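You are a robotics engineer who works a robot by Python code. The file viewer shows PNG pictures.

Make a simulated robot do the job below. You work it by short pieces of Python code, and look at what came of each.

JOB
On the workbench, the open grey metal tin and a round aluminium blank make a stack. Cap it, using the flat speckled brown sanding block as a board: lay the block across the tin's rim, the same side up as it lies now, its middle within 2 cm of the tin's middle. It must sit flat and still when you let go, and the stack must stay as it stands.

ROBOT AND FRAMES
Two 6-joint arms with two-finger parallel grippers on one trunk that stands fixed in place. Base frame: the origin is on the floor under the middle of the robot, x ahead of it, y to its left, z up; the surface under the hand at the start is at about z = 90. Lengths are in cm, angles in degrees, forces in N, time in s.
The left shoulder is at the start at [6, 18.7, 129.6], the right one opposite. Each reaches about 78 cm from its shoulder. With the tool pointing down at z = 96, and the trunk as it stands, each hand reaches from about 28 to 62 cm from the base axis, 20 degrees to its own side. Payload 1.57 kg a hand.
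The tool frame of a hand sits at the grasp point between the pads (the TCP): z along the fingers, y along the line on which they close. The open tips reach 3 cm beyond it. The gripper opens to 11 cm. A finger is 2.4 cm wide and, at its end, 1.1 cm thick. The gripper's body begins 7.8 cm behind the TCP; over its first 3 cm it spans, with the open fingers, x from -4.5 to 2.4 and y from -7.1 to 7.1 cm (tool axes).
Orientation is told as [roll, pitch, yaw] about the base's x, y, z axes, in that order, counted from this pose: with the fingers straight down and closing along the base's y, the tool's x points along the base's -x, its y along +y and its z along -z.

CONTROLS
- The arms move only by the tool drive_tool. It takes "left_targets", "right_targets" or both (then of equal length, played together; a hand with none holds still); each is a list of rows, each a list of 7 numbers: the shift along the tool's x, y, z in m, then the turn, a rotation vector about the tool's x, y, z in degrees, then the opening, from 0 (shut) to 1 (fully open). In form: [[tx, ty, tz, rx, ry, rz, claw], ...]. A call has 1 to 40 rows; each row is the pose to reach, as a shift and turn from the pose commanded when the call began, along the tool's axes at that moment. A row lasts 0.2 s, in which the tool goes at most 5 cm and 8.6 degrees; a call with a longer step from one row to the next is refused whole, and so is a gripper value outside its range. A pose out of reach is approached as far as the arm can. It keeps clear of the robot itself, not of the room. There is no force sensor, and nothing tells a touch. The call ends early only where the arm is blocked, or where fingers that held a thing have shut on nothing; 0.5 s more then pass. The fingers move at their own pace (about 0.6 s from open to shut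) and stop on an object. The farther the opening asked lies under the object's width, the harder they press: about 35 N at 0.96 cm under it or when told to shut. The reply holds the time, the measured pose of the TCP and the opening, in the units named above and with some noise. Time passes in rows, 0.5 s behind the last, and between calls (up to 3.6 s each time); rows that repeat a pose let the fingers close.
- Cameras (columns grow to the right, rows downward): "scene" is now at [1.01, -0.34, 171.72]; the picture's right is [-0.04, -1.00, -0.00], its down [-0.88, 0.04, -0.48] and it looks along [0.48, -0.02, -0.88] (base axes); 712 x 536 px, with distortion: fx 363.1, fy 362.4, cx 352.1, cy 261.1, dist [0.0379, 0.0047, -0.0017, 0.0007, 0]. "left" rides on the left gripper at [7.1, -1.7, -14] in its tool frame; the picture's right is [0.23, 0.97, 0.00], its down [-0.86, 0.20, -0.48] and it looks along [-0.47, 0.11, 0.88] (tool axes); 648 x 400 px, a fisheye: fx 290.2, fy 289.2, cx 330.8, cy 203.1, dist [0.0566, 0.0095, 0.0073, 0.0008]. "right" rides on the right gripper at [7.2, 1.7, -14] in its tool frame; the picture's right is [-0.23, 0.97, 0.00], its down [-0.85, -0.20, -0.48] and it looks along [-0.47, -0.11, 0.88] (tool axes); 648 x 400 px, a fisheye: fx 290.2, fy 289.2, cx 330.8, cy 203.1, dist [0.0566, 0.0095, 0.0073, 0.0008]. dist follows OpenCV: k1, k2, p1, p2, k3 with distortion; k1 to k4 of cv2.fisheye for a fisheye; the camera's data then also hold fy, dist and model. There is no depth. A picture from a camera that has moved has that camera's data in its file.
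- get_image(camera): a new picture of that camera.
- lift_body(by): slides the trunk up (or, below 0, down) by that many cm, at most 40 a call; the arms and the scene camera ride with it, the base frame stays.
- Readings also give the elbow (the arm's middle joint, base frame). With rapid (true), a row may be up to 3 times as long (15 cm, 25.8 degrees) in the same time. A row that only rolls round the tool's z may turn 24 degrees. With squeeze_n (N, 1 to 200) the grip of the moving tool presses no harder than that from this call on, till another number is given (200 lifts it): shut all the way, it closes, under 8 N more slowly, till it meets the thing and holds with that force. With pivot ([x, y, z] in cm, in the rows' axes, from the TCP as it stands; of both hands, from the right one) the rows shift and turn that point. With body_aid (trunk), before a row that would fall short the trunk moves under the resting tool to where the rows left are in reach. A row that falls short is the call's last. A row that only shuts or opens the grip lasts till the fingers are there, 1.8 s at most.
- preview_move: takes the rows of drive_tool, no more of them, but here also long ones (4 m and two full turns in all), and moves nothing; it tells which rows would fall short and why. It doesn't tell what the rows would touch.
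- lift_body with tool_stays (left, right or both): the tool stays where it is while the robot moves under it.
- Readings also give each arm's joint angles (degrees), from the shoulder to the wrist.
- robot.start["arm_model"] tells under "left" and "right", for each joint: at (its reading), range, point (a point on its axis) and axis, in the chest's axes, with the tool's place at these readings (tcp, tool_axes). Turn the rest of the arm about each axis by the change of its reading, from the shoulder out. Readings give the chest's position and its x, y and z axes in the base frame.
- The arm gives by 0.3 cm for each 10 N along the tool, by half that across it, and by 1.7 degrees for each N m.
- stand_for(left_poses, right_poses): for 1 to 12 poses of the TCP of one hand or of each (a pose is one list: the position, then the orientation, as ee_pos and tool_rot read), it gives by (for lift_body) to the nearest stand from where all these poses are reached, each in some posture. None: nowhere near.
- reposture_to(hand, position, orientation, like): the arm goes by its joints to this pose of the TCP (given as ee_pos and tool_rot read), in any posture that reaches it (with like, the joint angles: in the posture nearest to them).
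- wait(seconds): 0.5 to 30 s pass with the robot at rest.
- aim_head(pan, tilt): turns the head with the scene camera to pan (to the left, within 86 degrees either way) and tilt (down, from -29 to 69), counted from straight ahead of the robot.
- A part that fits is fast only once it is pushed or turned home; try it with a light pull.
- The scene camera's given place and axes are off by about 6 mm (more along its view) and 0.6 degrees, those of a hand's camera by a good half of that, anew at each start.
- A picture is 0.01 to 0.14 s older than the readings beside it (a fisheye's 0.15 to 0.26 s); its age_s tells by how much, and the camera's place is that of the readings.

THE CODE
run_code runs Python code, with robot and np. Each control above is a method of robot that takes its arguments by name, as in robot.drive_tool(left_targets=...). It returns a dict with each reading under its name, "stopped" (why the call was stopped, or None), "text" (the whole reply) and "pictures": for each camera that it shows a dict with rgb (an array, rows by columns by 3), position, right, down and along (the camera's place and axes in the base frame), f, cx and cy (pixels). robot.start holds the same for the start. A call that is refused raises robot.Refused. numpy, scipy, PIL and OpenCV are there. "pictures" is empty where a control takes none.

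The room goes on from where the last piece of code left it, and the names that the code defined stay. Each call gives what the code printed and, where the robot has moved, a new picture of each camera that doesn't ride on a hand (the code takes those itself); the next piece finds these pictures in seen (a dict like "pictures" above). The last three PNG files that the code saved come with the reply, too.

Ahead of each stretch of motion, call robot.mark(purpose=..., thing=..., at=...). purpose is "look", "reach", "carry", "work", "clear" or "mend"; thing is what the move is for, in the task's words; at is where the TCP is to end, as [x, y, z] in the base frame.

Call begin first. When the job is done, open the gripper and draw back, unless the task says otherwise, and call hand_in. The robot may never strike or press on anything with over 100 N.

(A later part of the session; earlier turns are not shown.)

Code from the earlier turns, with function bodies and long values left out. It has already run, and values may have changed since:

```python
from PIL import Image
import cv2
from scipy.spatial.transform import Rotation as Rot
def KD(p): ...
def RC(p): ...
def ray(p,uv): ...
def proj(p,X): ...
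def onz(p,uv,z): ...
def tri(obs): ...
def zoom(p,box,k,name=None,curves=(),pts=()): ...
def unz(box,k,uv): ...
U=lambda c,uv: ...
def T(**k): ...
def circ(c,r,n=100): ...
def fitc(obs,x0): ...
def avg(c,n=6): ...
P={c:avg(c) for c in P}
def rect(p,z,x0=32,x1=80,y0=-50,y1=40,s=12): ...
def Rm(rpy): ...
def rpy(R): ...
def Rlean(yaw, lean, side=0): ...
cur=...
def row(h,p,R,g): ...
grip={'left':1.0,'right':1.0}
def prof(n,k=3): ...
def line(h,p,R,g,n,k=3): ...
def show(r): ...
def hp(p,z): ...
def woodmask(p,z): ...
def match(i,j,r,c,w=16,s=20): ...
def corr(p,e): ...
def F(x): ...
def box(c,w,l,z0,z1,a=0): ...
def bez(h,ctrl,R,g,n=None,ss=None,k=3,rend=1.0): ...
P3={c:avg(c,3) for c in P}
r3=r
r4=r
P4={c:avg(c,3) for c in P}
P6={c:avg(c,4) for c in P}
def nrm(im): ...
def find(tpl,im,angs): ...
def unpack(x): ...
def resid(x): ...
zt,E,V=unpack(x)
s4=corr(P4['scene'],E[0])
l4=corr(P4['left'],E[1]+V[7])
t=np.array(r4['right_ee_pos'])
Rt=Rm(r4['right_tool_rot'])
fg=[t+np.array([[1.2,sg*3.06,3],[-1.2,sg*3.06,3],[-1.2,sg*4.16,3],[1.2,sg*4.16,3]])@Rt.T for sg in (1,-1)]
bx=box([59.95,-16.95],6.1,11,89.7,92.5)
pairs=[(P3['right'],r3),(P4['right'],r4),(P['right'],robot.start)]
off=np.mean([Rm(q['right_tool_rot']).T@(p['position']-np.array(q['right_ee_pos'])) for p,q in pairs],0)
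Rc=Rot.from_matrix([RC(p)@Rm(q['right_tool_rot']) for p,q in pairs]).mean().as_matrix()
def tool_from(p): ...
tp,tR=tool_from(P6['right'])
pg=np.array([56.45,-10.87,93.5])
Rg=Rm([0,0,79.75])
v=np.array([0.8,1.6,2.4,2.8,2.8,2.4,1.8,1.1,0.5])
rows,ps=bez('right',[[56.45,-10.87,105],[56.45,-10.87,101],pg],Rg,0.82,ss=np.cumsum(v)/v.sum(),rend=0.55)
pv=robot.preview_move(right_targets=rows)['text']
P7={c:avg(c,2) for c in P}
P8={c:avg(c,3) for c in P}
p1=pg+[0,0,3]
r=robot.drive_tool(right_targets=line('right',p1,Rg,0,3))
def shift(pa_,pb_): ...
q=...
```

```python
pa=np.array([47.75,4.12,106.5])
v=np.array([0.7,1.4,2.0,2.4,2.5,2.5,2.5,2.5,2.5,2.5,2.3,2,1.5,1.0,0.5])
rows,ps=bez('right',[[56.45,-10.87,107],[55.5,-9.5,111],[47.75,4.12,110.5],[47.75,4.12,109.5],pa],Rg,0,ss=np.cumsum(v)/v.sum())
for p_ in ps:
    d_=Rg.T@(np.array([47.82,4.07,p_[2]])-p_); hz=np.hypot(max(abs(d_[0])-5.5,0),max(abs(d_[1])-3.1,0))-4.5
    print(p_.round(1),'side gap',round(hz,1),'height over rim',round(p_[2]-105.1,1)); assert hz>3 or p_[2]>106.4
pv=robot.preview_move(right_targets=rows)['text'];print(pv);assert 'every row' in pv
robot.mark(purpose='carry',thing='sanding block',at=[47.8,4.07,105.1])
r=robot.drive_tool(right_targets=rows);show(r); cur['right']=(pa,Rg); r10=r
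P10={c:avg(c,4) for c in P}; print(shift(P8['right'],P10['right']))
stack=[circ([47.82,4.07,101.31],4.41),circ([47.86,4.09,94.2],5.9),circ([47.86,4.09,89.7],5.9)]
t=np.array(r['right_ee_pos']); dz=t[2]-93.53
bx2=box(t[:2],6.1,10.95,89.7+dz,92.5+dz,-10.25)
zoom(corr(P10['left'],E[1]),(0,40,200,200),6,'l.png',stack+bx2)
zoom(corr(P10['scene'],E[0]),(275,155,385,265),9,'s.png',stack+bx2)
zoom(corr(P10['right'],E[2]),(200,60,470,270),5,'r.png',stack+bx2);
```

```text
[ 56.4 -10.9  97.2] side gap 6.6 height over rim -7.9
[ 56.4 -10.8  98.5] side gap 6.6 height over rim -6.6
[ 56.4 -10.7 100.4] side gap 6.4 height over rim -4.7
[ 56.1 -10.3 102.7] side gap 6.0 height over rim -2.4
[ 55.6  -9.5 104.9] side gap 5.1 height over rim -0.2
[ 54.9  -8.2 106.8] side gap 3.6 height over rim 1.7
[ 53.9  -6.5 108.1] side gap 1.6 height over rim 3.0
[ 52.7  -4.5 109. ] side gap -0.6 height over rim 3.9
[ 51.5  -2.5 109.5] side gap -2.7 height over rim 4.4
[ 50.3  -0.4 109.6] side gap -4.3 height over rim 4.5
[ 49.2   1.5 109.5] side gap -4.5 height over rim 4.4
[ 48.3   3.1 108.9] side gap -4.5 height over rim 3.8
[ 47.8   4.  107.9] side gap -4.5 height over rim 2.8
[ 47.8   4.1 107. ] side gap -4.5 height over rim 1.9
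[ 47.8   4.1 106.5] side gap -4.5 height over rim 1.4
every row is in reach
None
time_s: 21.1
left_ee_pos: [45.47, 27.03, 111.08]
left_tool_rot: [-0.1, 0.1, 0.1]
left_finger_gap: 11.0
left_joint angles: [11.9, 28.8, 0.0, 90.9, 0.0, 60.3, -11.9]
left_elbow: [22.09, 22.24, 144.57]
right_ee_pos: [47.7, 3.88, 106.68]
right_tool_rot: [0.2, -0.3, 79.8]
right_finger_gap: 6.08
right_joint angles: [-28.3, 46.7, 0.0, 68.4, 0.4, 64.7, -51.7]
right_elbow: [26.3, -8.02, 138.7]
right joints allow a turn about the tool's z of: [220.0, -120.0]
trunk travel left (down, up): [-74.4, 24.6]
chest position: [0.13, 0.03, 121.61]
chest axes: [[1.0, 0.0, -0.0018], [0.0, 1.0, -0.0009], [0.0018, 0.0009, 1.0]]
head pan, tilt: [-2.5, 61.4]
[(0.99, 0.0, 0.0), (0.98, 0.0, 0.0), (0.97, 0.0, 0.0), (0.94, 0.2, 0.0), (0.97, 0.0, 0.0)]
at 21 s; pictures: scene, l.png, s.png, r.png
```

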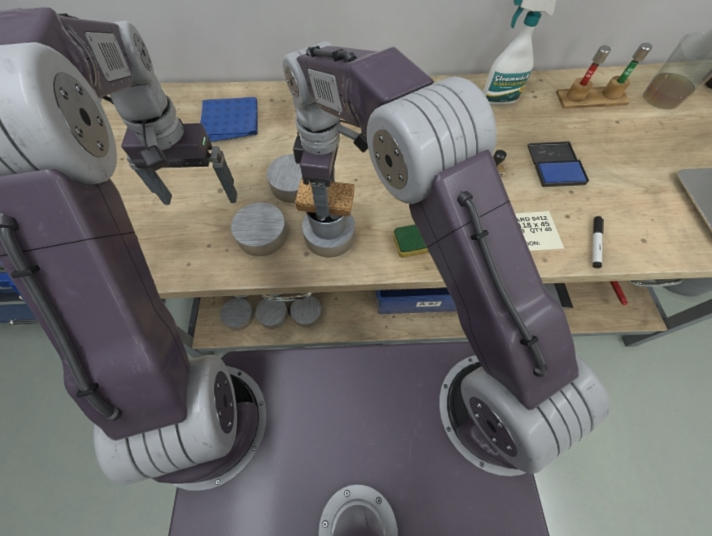

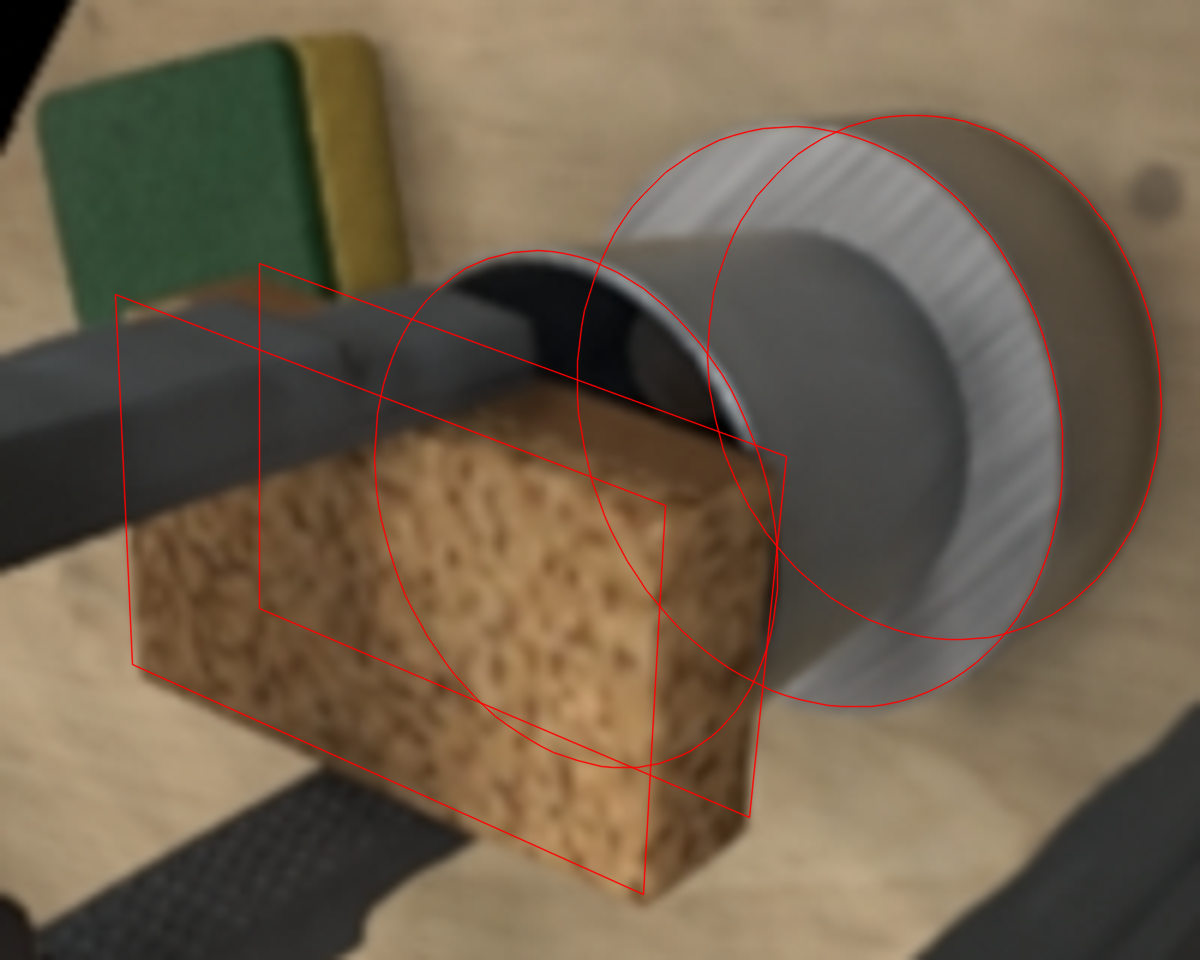

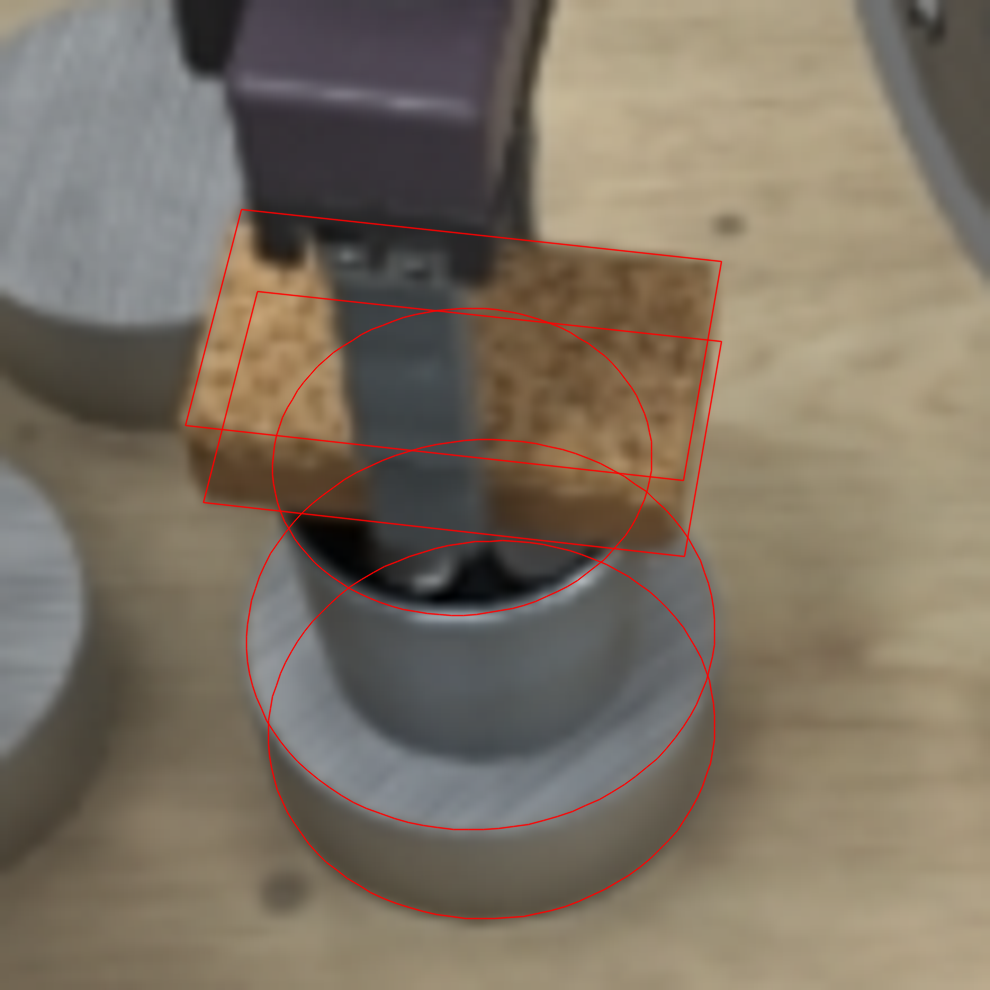

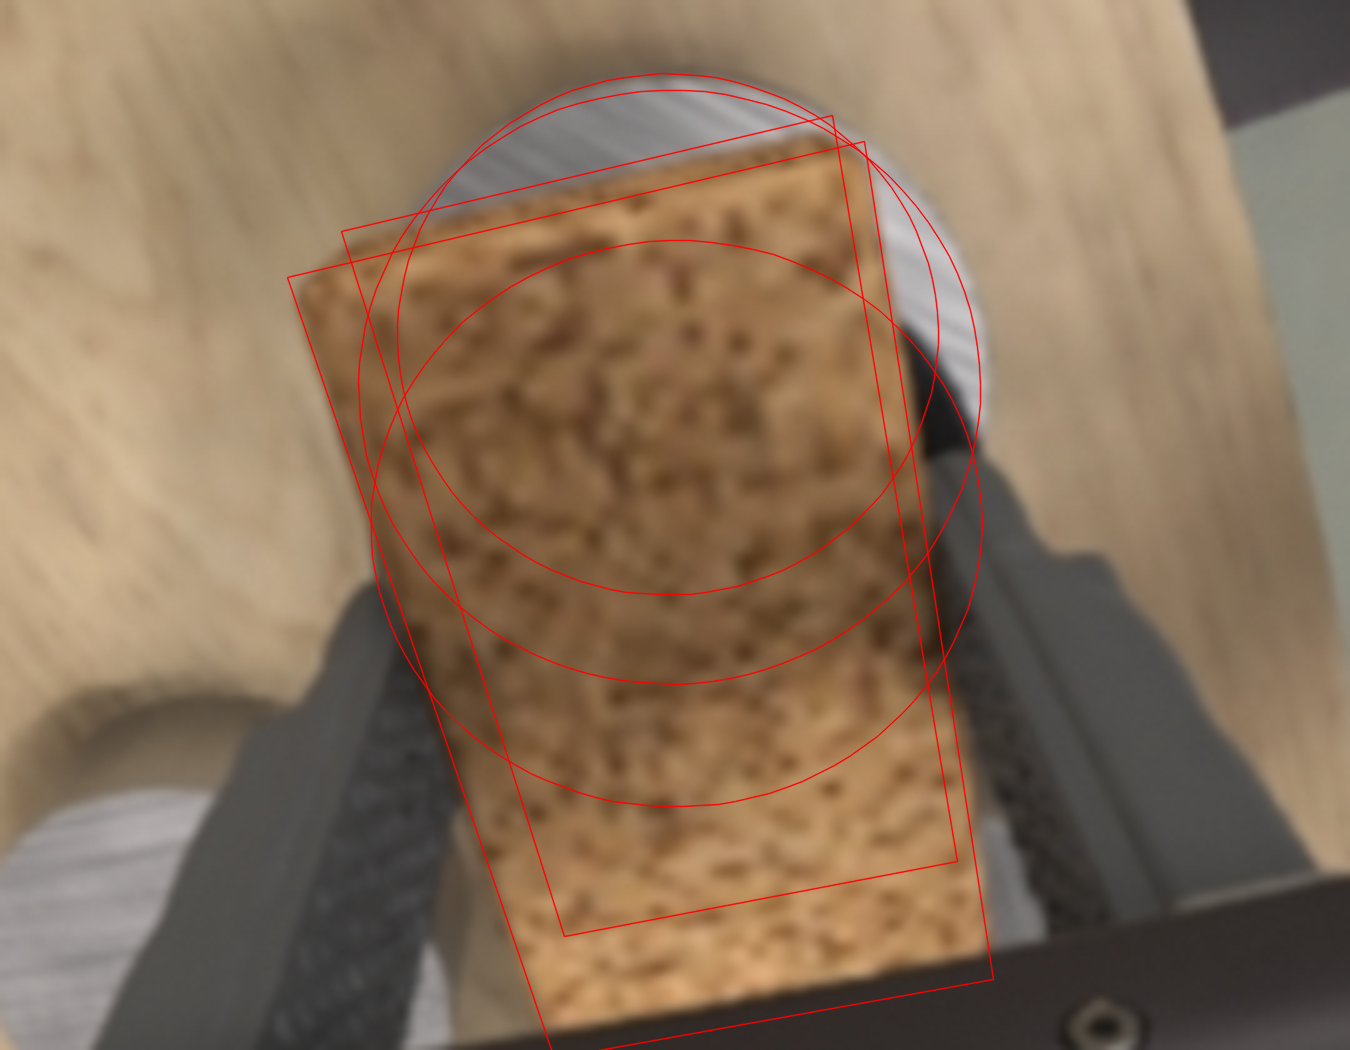

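```python
pp=pa+[0.0,0.1,-1.58]
rows=[row('right',pa+(pp-pa)*s_,Rg,0) for s_ in (0.3,0.6,0.8,0.92,1.0)]
robot.mark(purpose='carry',thing='sanding block',at=list(pp))
r=robot.drive_tool(right_targets=rows);show(r); cur['right']=(pp,Rg); r11=r
P11={c:avg(c,4) for c in P}; print(shift(P8['right'],P11['right']))
print(tool_from(P10['right'])[0],tool_from(P11['right'])[0])
t=np.array(r['right_ee_pos'])
bx2=box(t[:2],6.1,10.95,101.31,104.11,-10.25)
zoom(corr(P11['left'],E[1]),(0,40,200,200),6,'l.png',stack+bx2)
zoom(corr(P11['scene'],E[0]),(275,155,385,265),9,'s.png',stack+bx2)
zoom(P11['left'],(0,40,200,200),6,'l2.png');
```

```text
None
time_s: 22.5
left_ee_pos: [45.44, 27.01, 111.09]
left_tool_rot: [-0.1, 0.1, 0.1]
left_finger_gap: 11.0
left_joint angles: [11.9, 28.9, 0.0, 90.9, 0.0, 60.3, -11.9]
left_elbow: [22.26, 22.29, 144.99]
right_ee_pos: [47.66, 4.26, 105.21]
right_tool_rot: [0.0, -0.1, 79.9]
right_finger_gap: 6.08
right_joint angles: [-28.7, 48.1, 0.0, 69.3, 0.1, 62.5, -51.2]
right_elbow: [26.79, -7.62, 138.26]
right joints allow a turn about the tool's z of: [220.0, -120.0]
trunk travel left (down, up): [-74.4, 24.6]
chest position: [0.09, 0.02, 121.62]
chest axes: [[1.0, 0.0, -0.0014], [0.0, 1.0, -0.0008], [0.0014, 0.0008, 1.0]]
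head pan, tilt: [-2.5, 61.4]
[(0.99, 0.0, 0.0), (0.98, 0.0, 0.0), (0.97, 0.0, 0.0), (0.93, 0.2, 0.0), (0.96, 0.0, 0.0)]
[ 47.76325072   3.85093939 106.65424768] [ 47.75029029   4.09961266 105.19231556]
at 22 s; pictures: scene, l.png, s.png, l2.png
```

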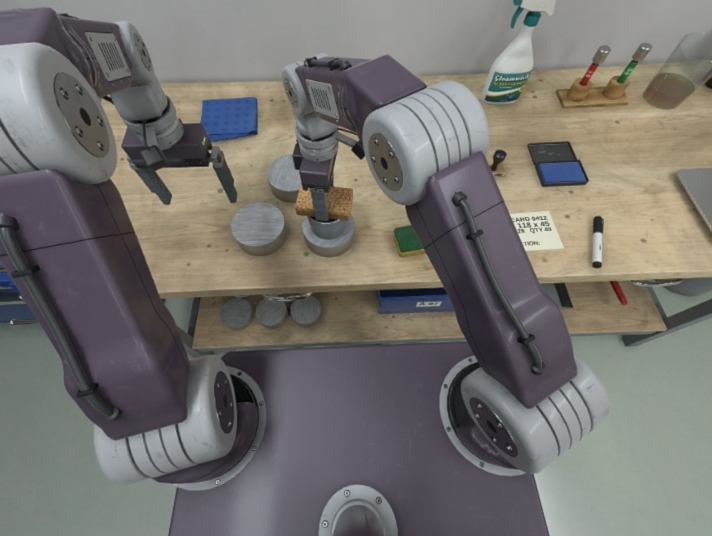

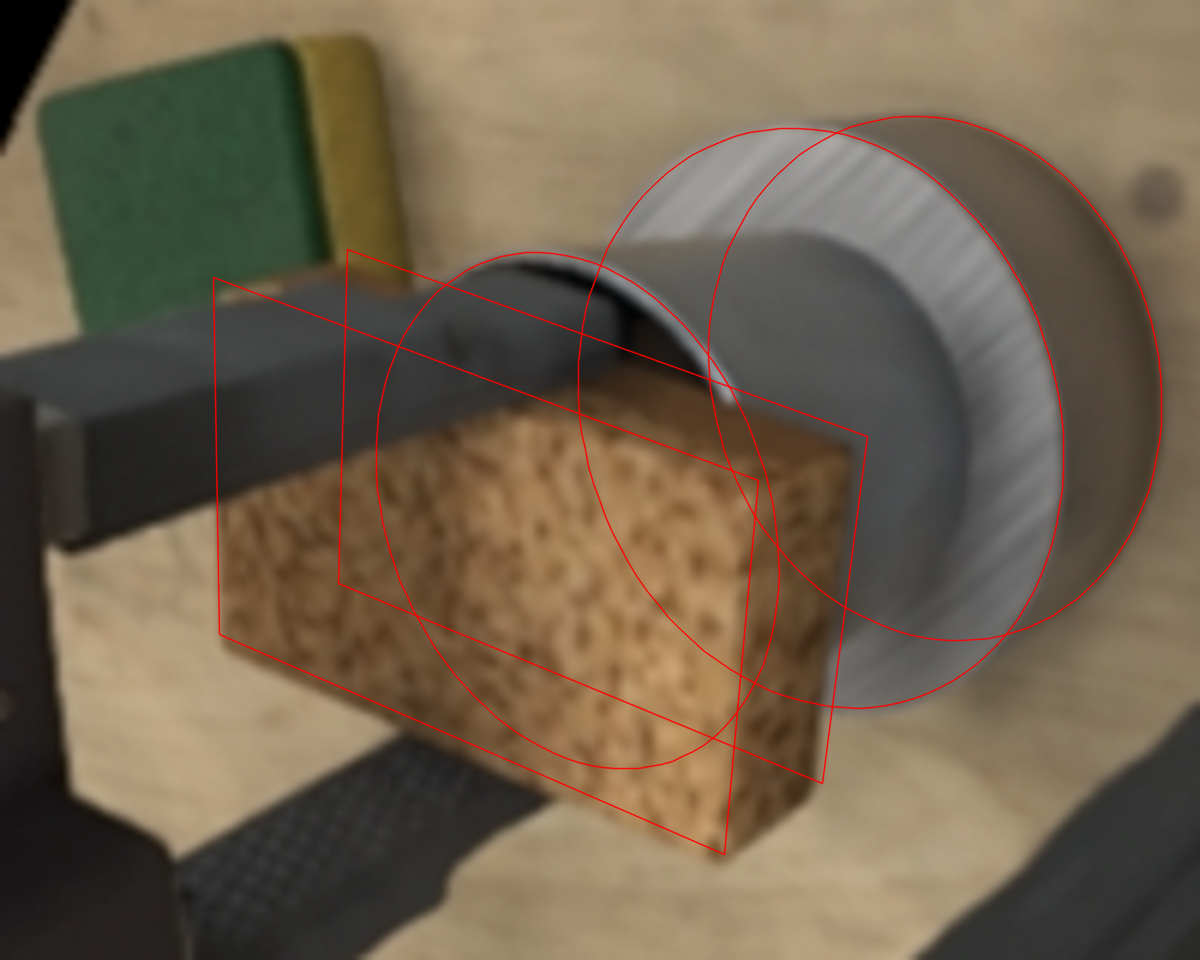

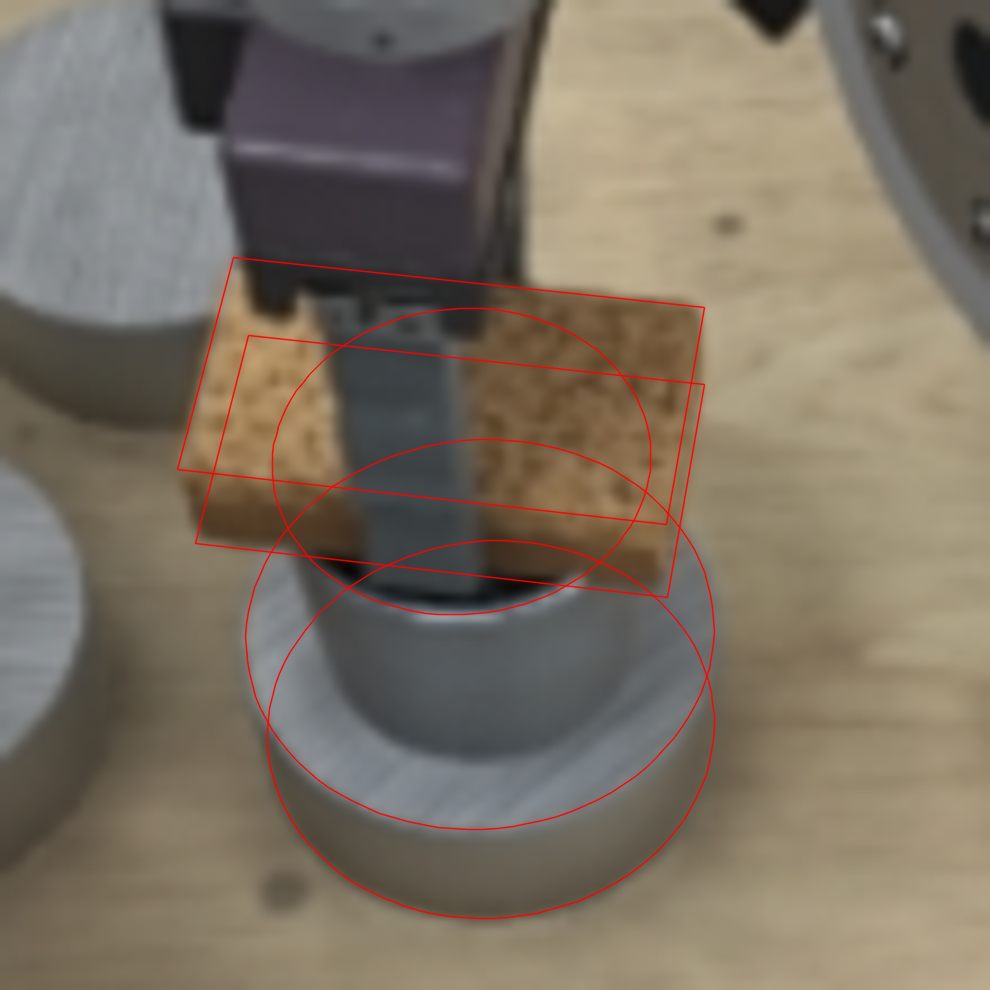

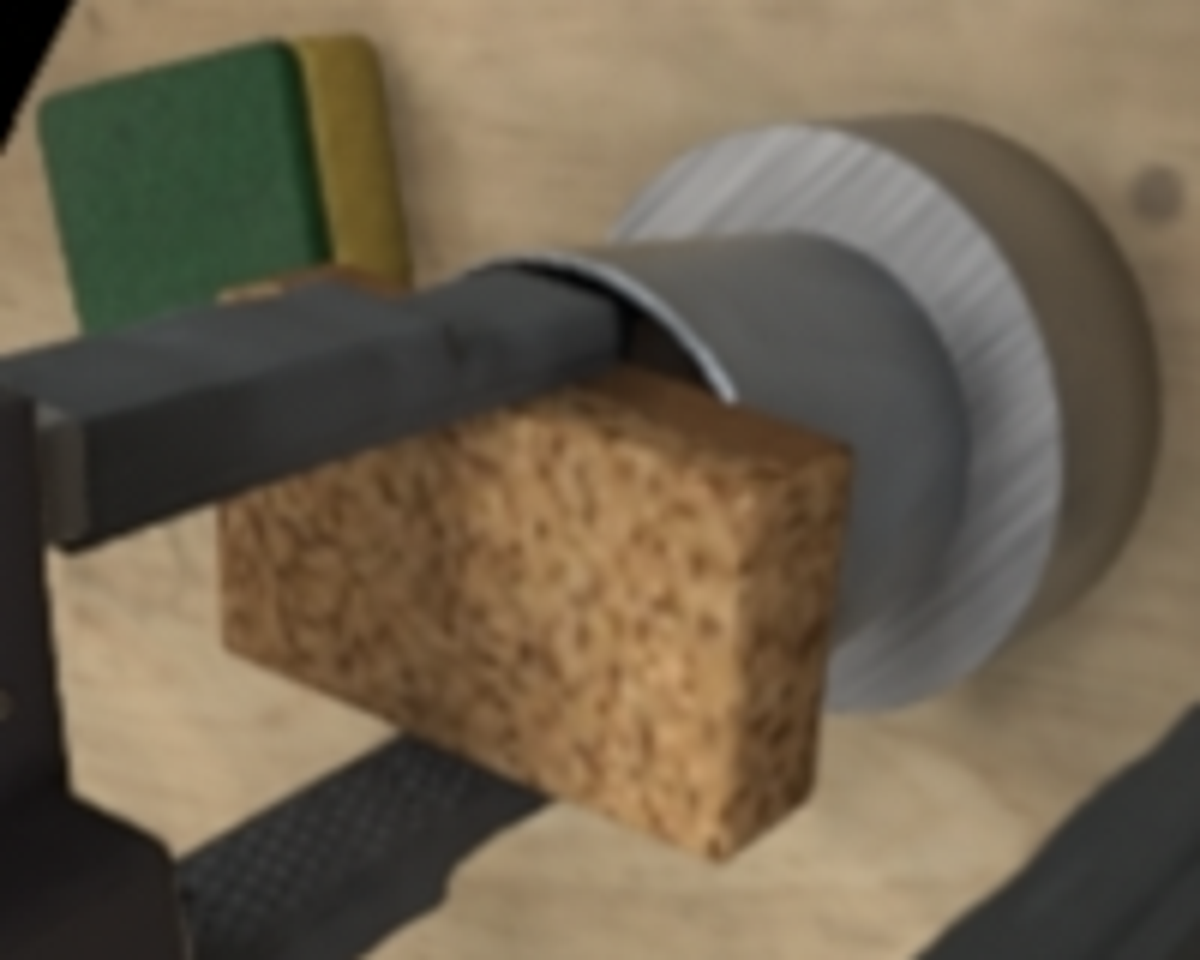

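```python
pe=np.array([45,-8,118.0])
v=np.array([0.25,0.6,1.4,2.3,3,3.4,3.4,3,2.2,1.2])
up,ps=bez('right',[pp+[0,0,8],pp+[0,0,12.5],pe],Rg,0.82,ss=np.cumsum(v)/v.sum())
print(ps.round(1))
rows=[[0,0,0,0,0,0,0.6]]+up
pv=robot.preview_move(right_targets=rows)['text'];print(pv);assert 'every row' in pv
robot.mark(purpose='clear',thing='sanding block',at=list(pe))
r=robot.drive_tool(right_targets=rows);show(r); cur['right']=(pe,Rg)
P12={c:avg(c,4) for c in P}
bx2=box([47.82,4.07],6.1,10.95,101.31,104.11,-10.25)
zoom(corr(P12['left'],E[1]),(0,40,200,200),6,'l.png',stack+bx2)
zoom(corr(P12['scene'],E[0]),(275,155,385,265),9,'s.png',stack+bx2)
zoom(corr(P12['right'],E[2]),(0,0,648,400),2,'r.png',bx2);
```

```text
[[ 47.7   4.2 105.2]
 [ 47.7   4.2 105.8]
 [ 47.7   4.2 107.3]
 [ 47.7   4.1 109.6]
 [ 47.6   3.5 112.7]
 [ 47.1   1.5 115.5]
 [ 46.4  -1.6 117.1]
 [ 45.8  -4.6 117.7]
 [ 45.3  -6.8 117.9]
 [ 45.   -8.  118. ]]
every row is in reach
None
time_s: 25.5
left_ee_pos: [45.41, 26.97, 110.94]
left_tool_rot: [-0.1, 0.1, 0.1]
left_finger_gap: 11.0
left_joint angles: [11.9, 28.9, 0.0, 90.8, 0.0, 60.3, -11.9]
left_elbow: [22.26, 22.29, 144.99]
right_ee_pos: [45.12, -8.1, 118.22]
right_tool_rot: [0.1, -0.2, 80.0]
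right_finger_gap: 8.98
right_joint angles: [-15.1, 25.2, 0.0, 80.1, 0.2, 74.6, -64.9]
right_elbow: [20.8, -14.83, 145.94]
right joints allow a turn about the tool's z of: [230.0, -100.0]
trunk travel left (down, up): [-74.4, 24.6]
chest position: [0.22, 0.11, 121.52]
chest axes: [[1.0, 0.0, -0.0013], [0.0, 1.0, -0.0003], [0.0013, 0.0003, 1.0]]
head pan, tilt: [-2.5, 61.4]
at 26 s; pictures: scene, l.png, s.png, r.png
```

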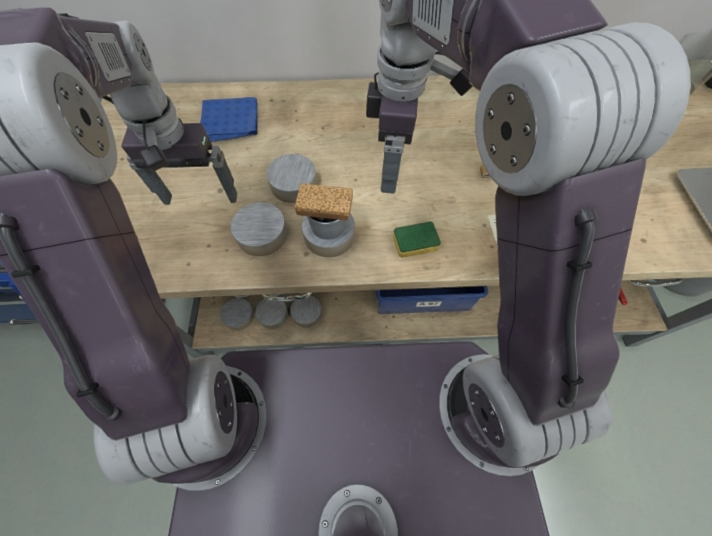

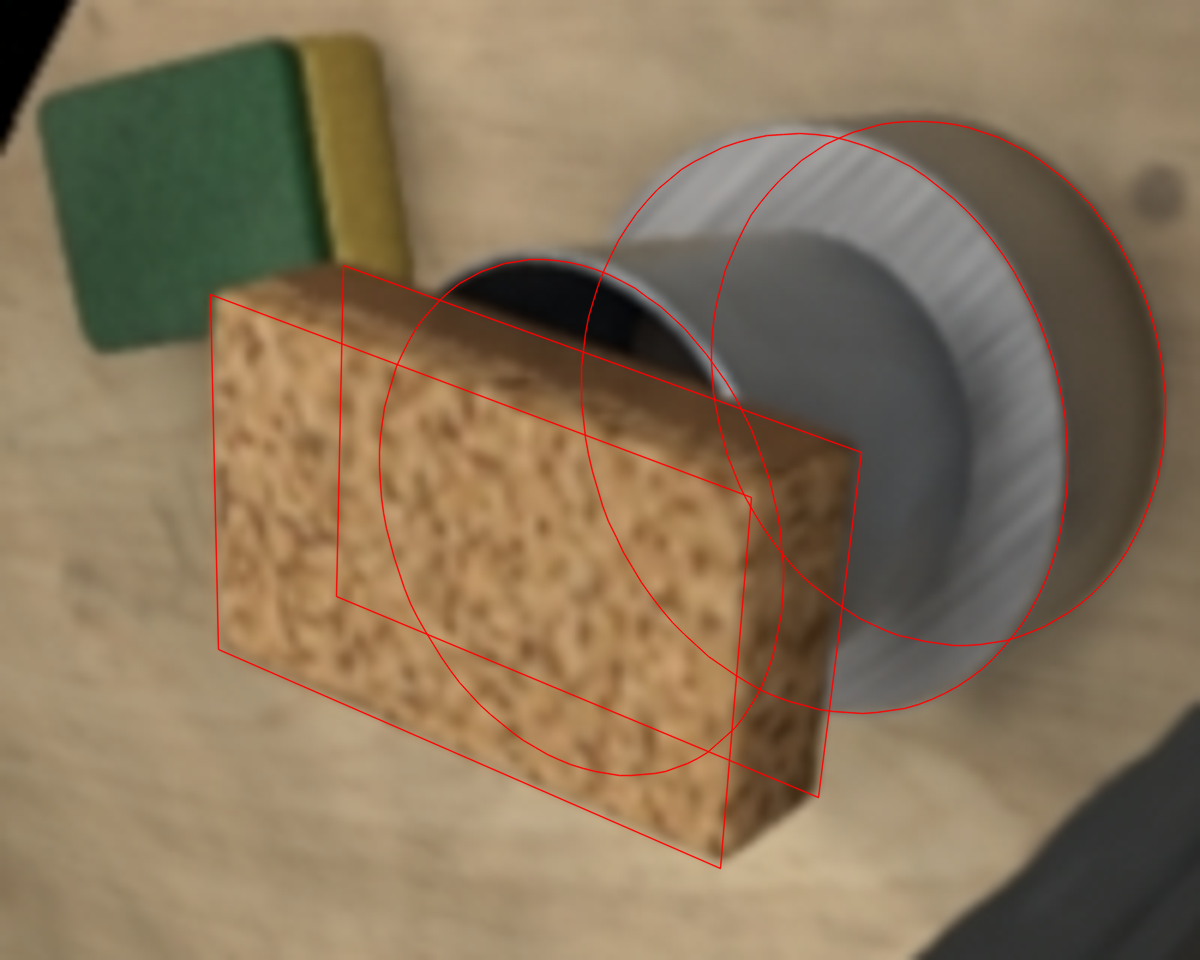

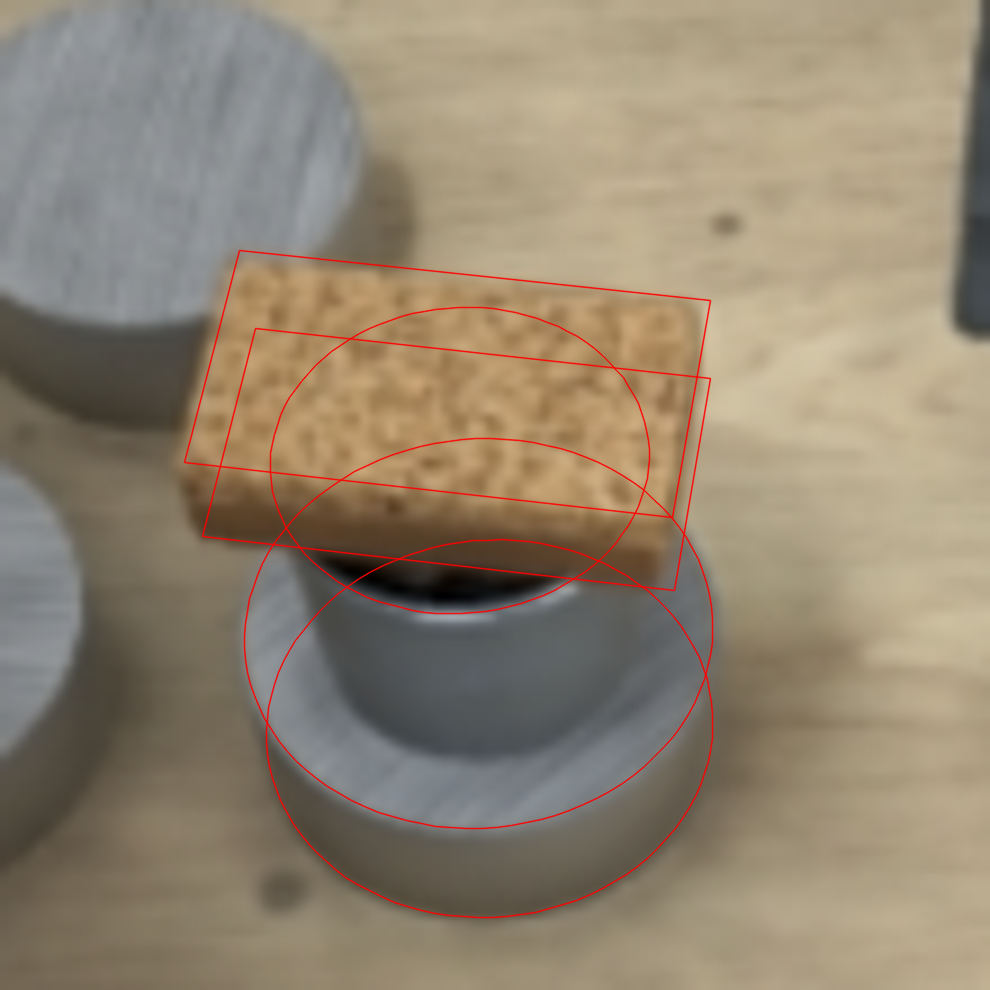

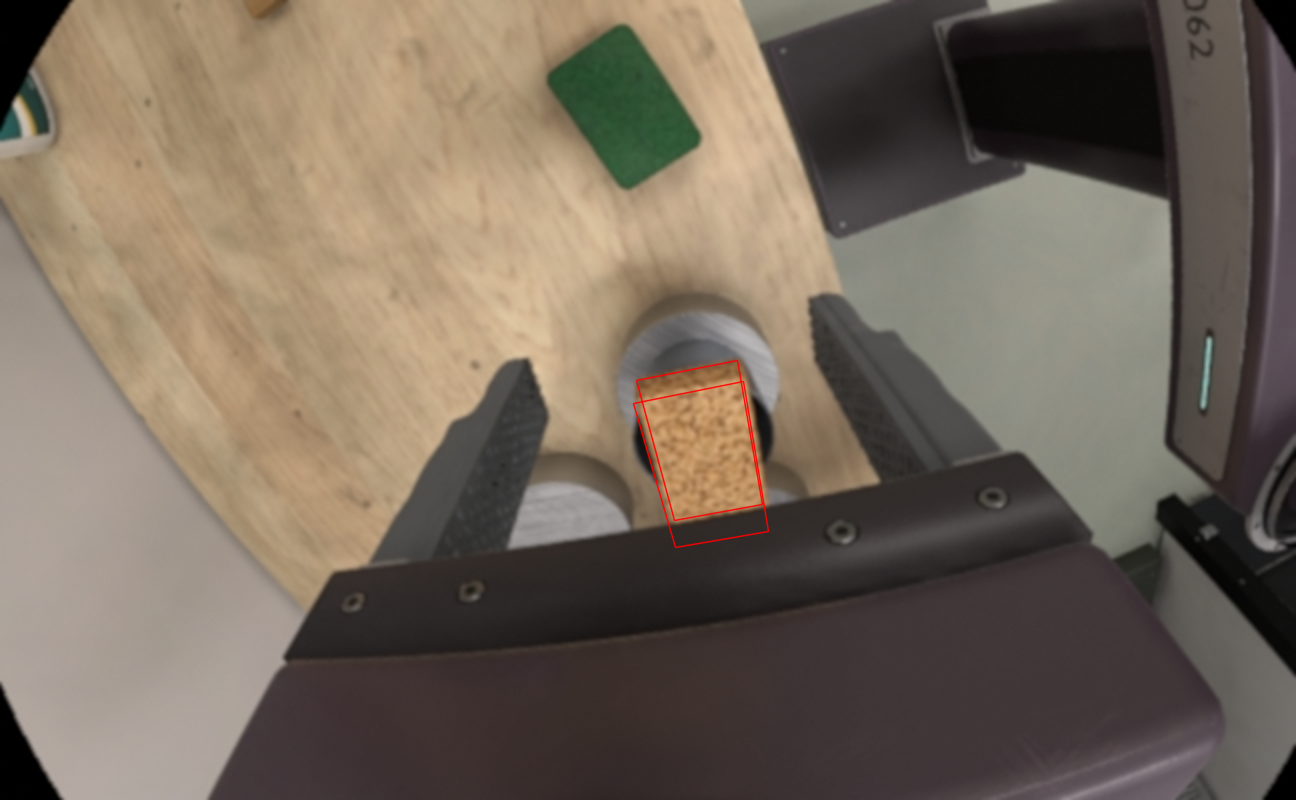

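Request:
hand_in()

```text
Handed in.
```

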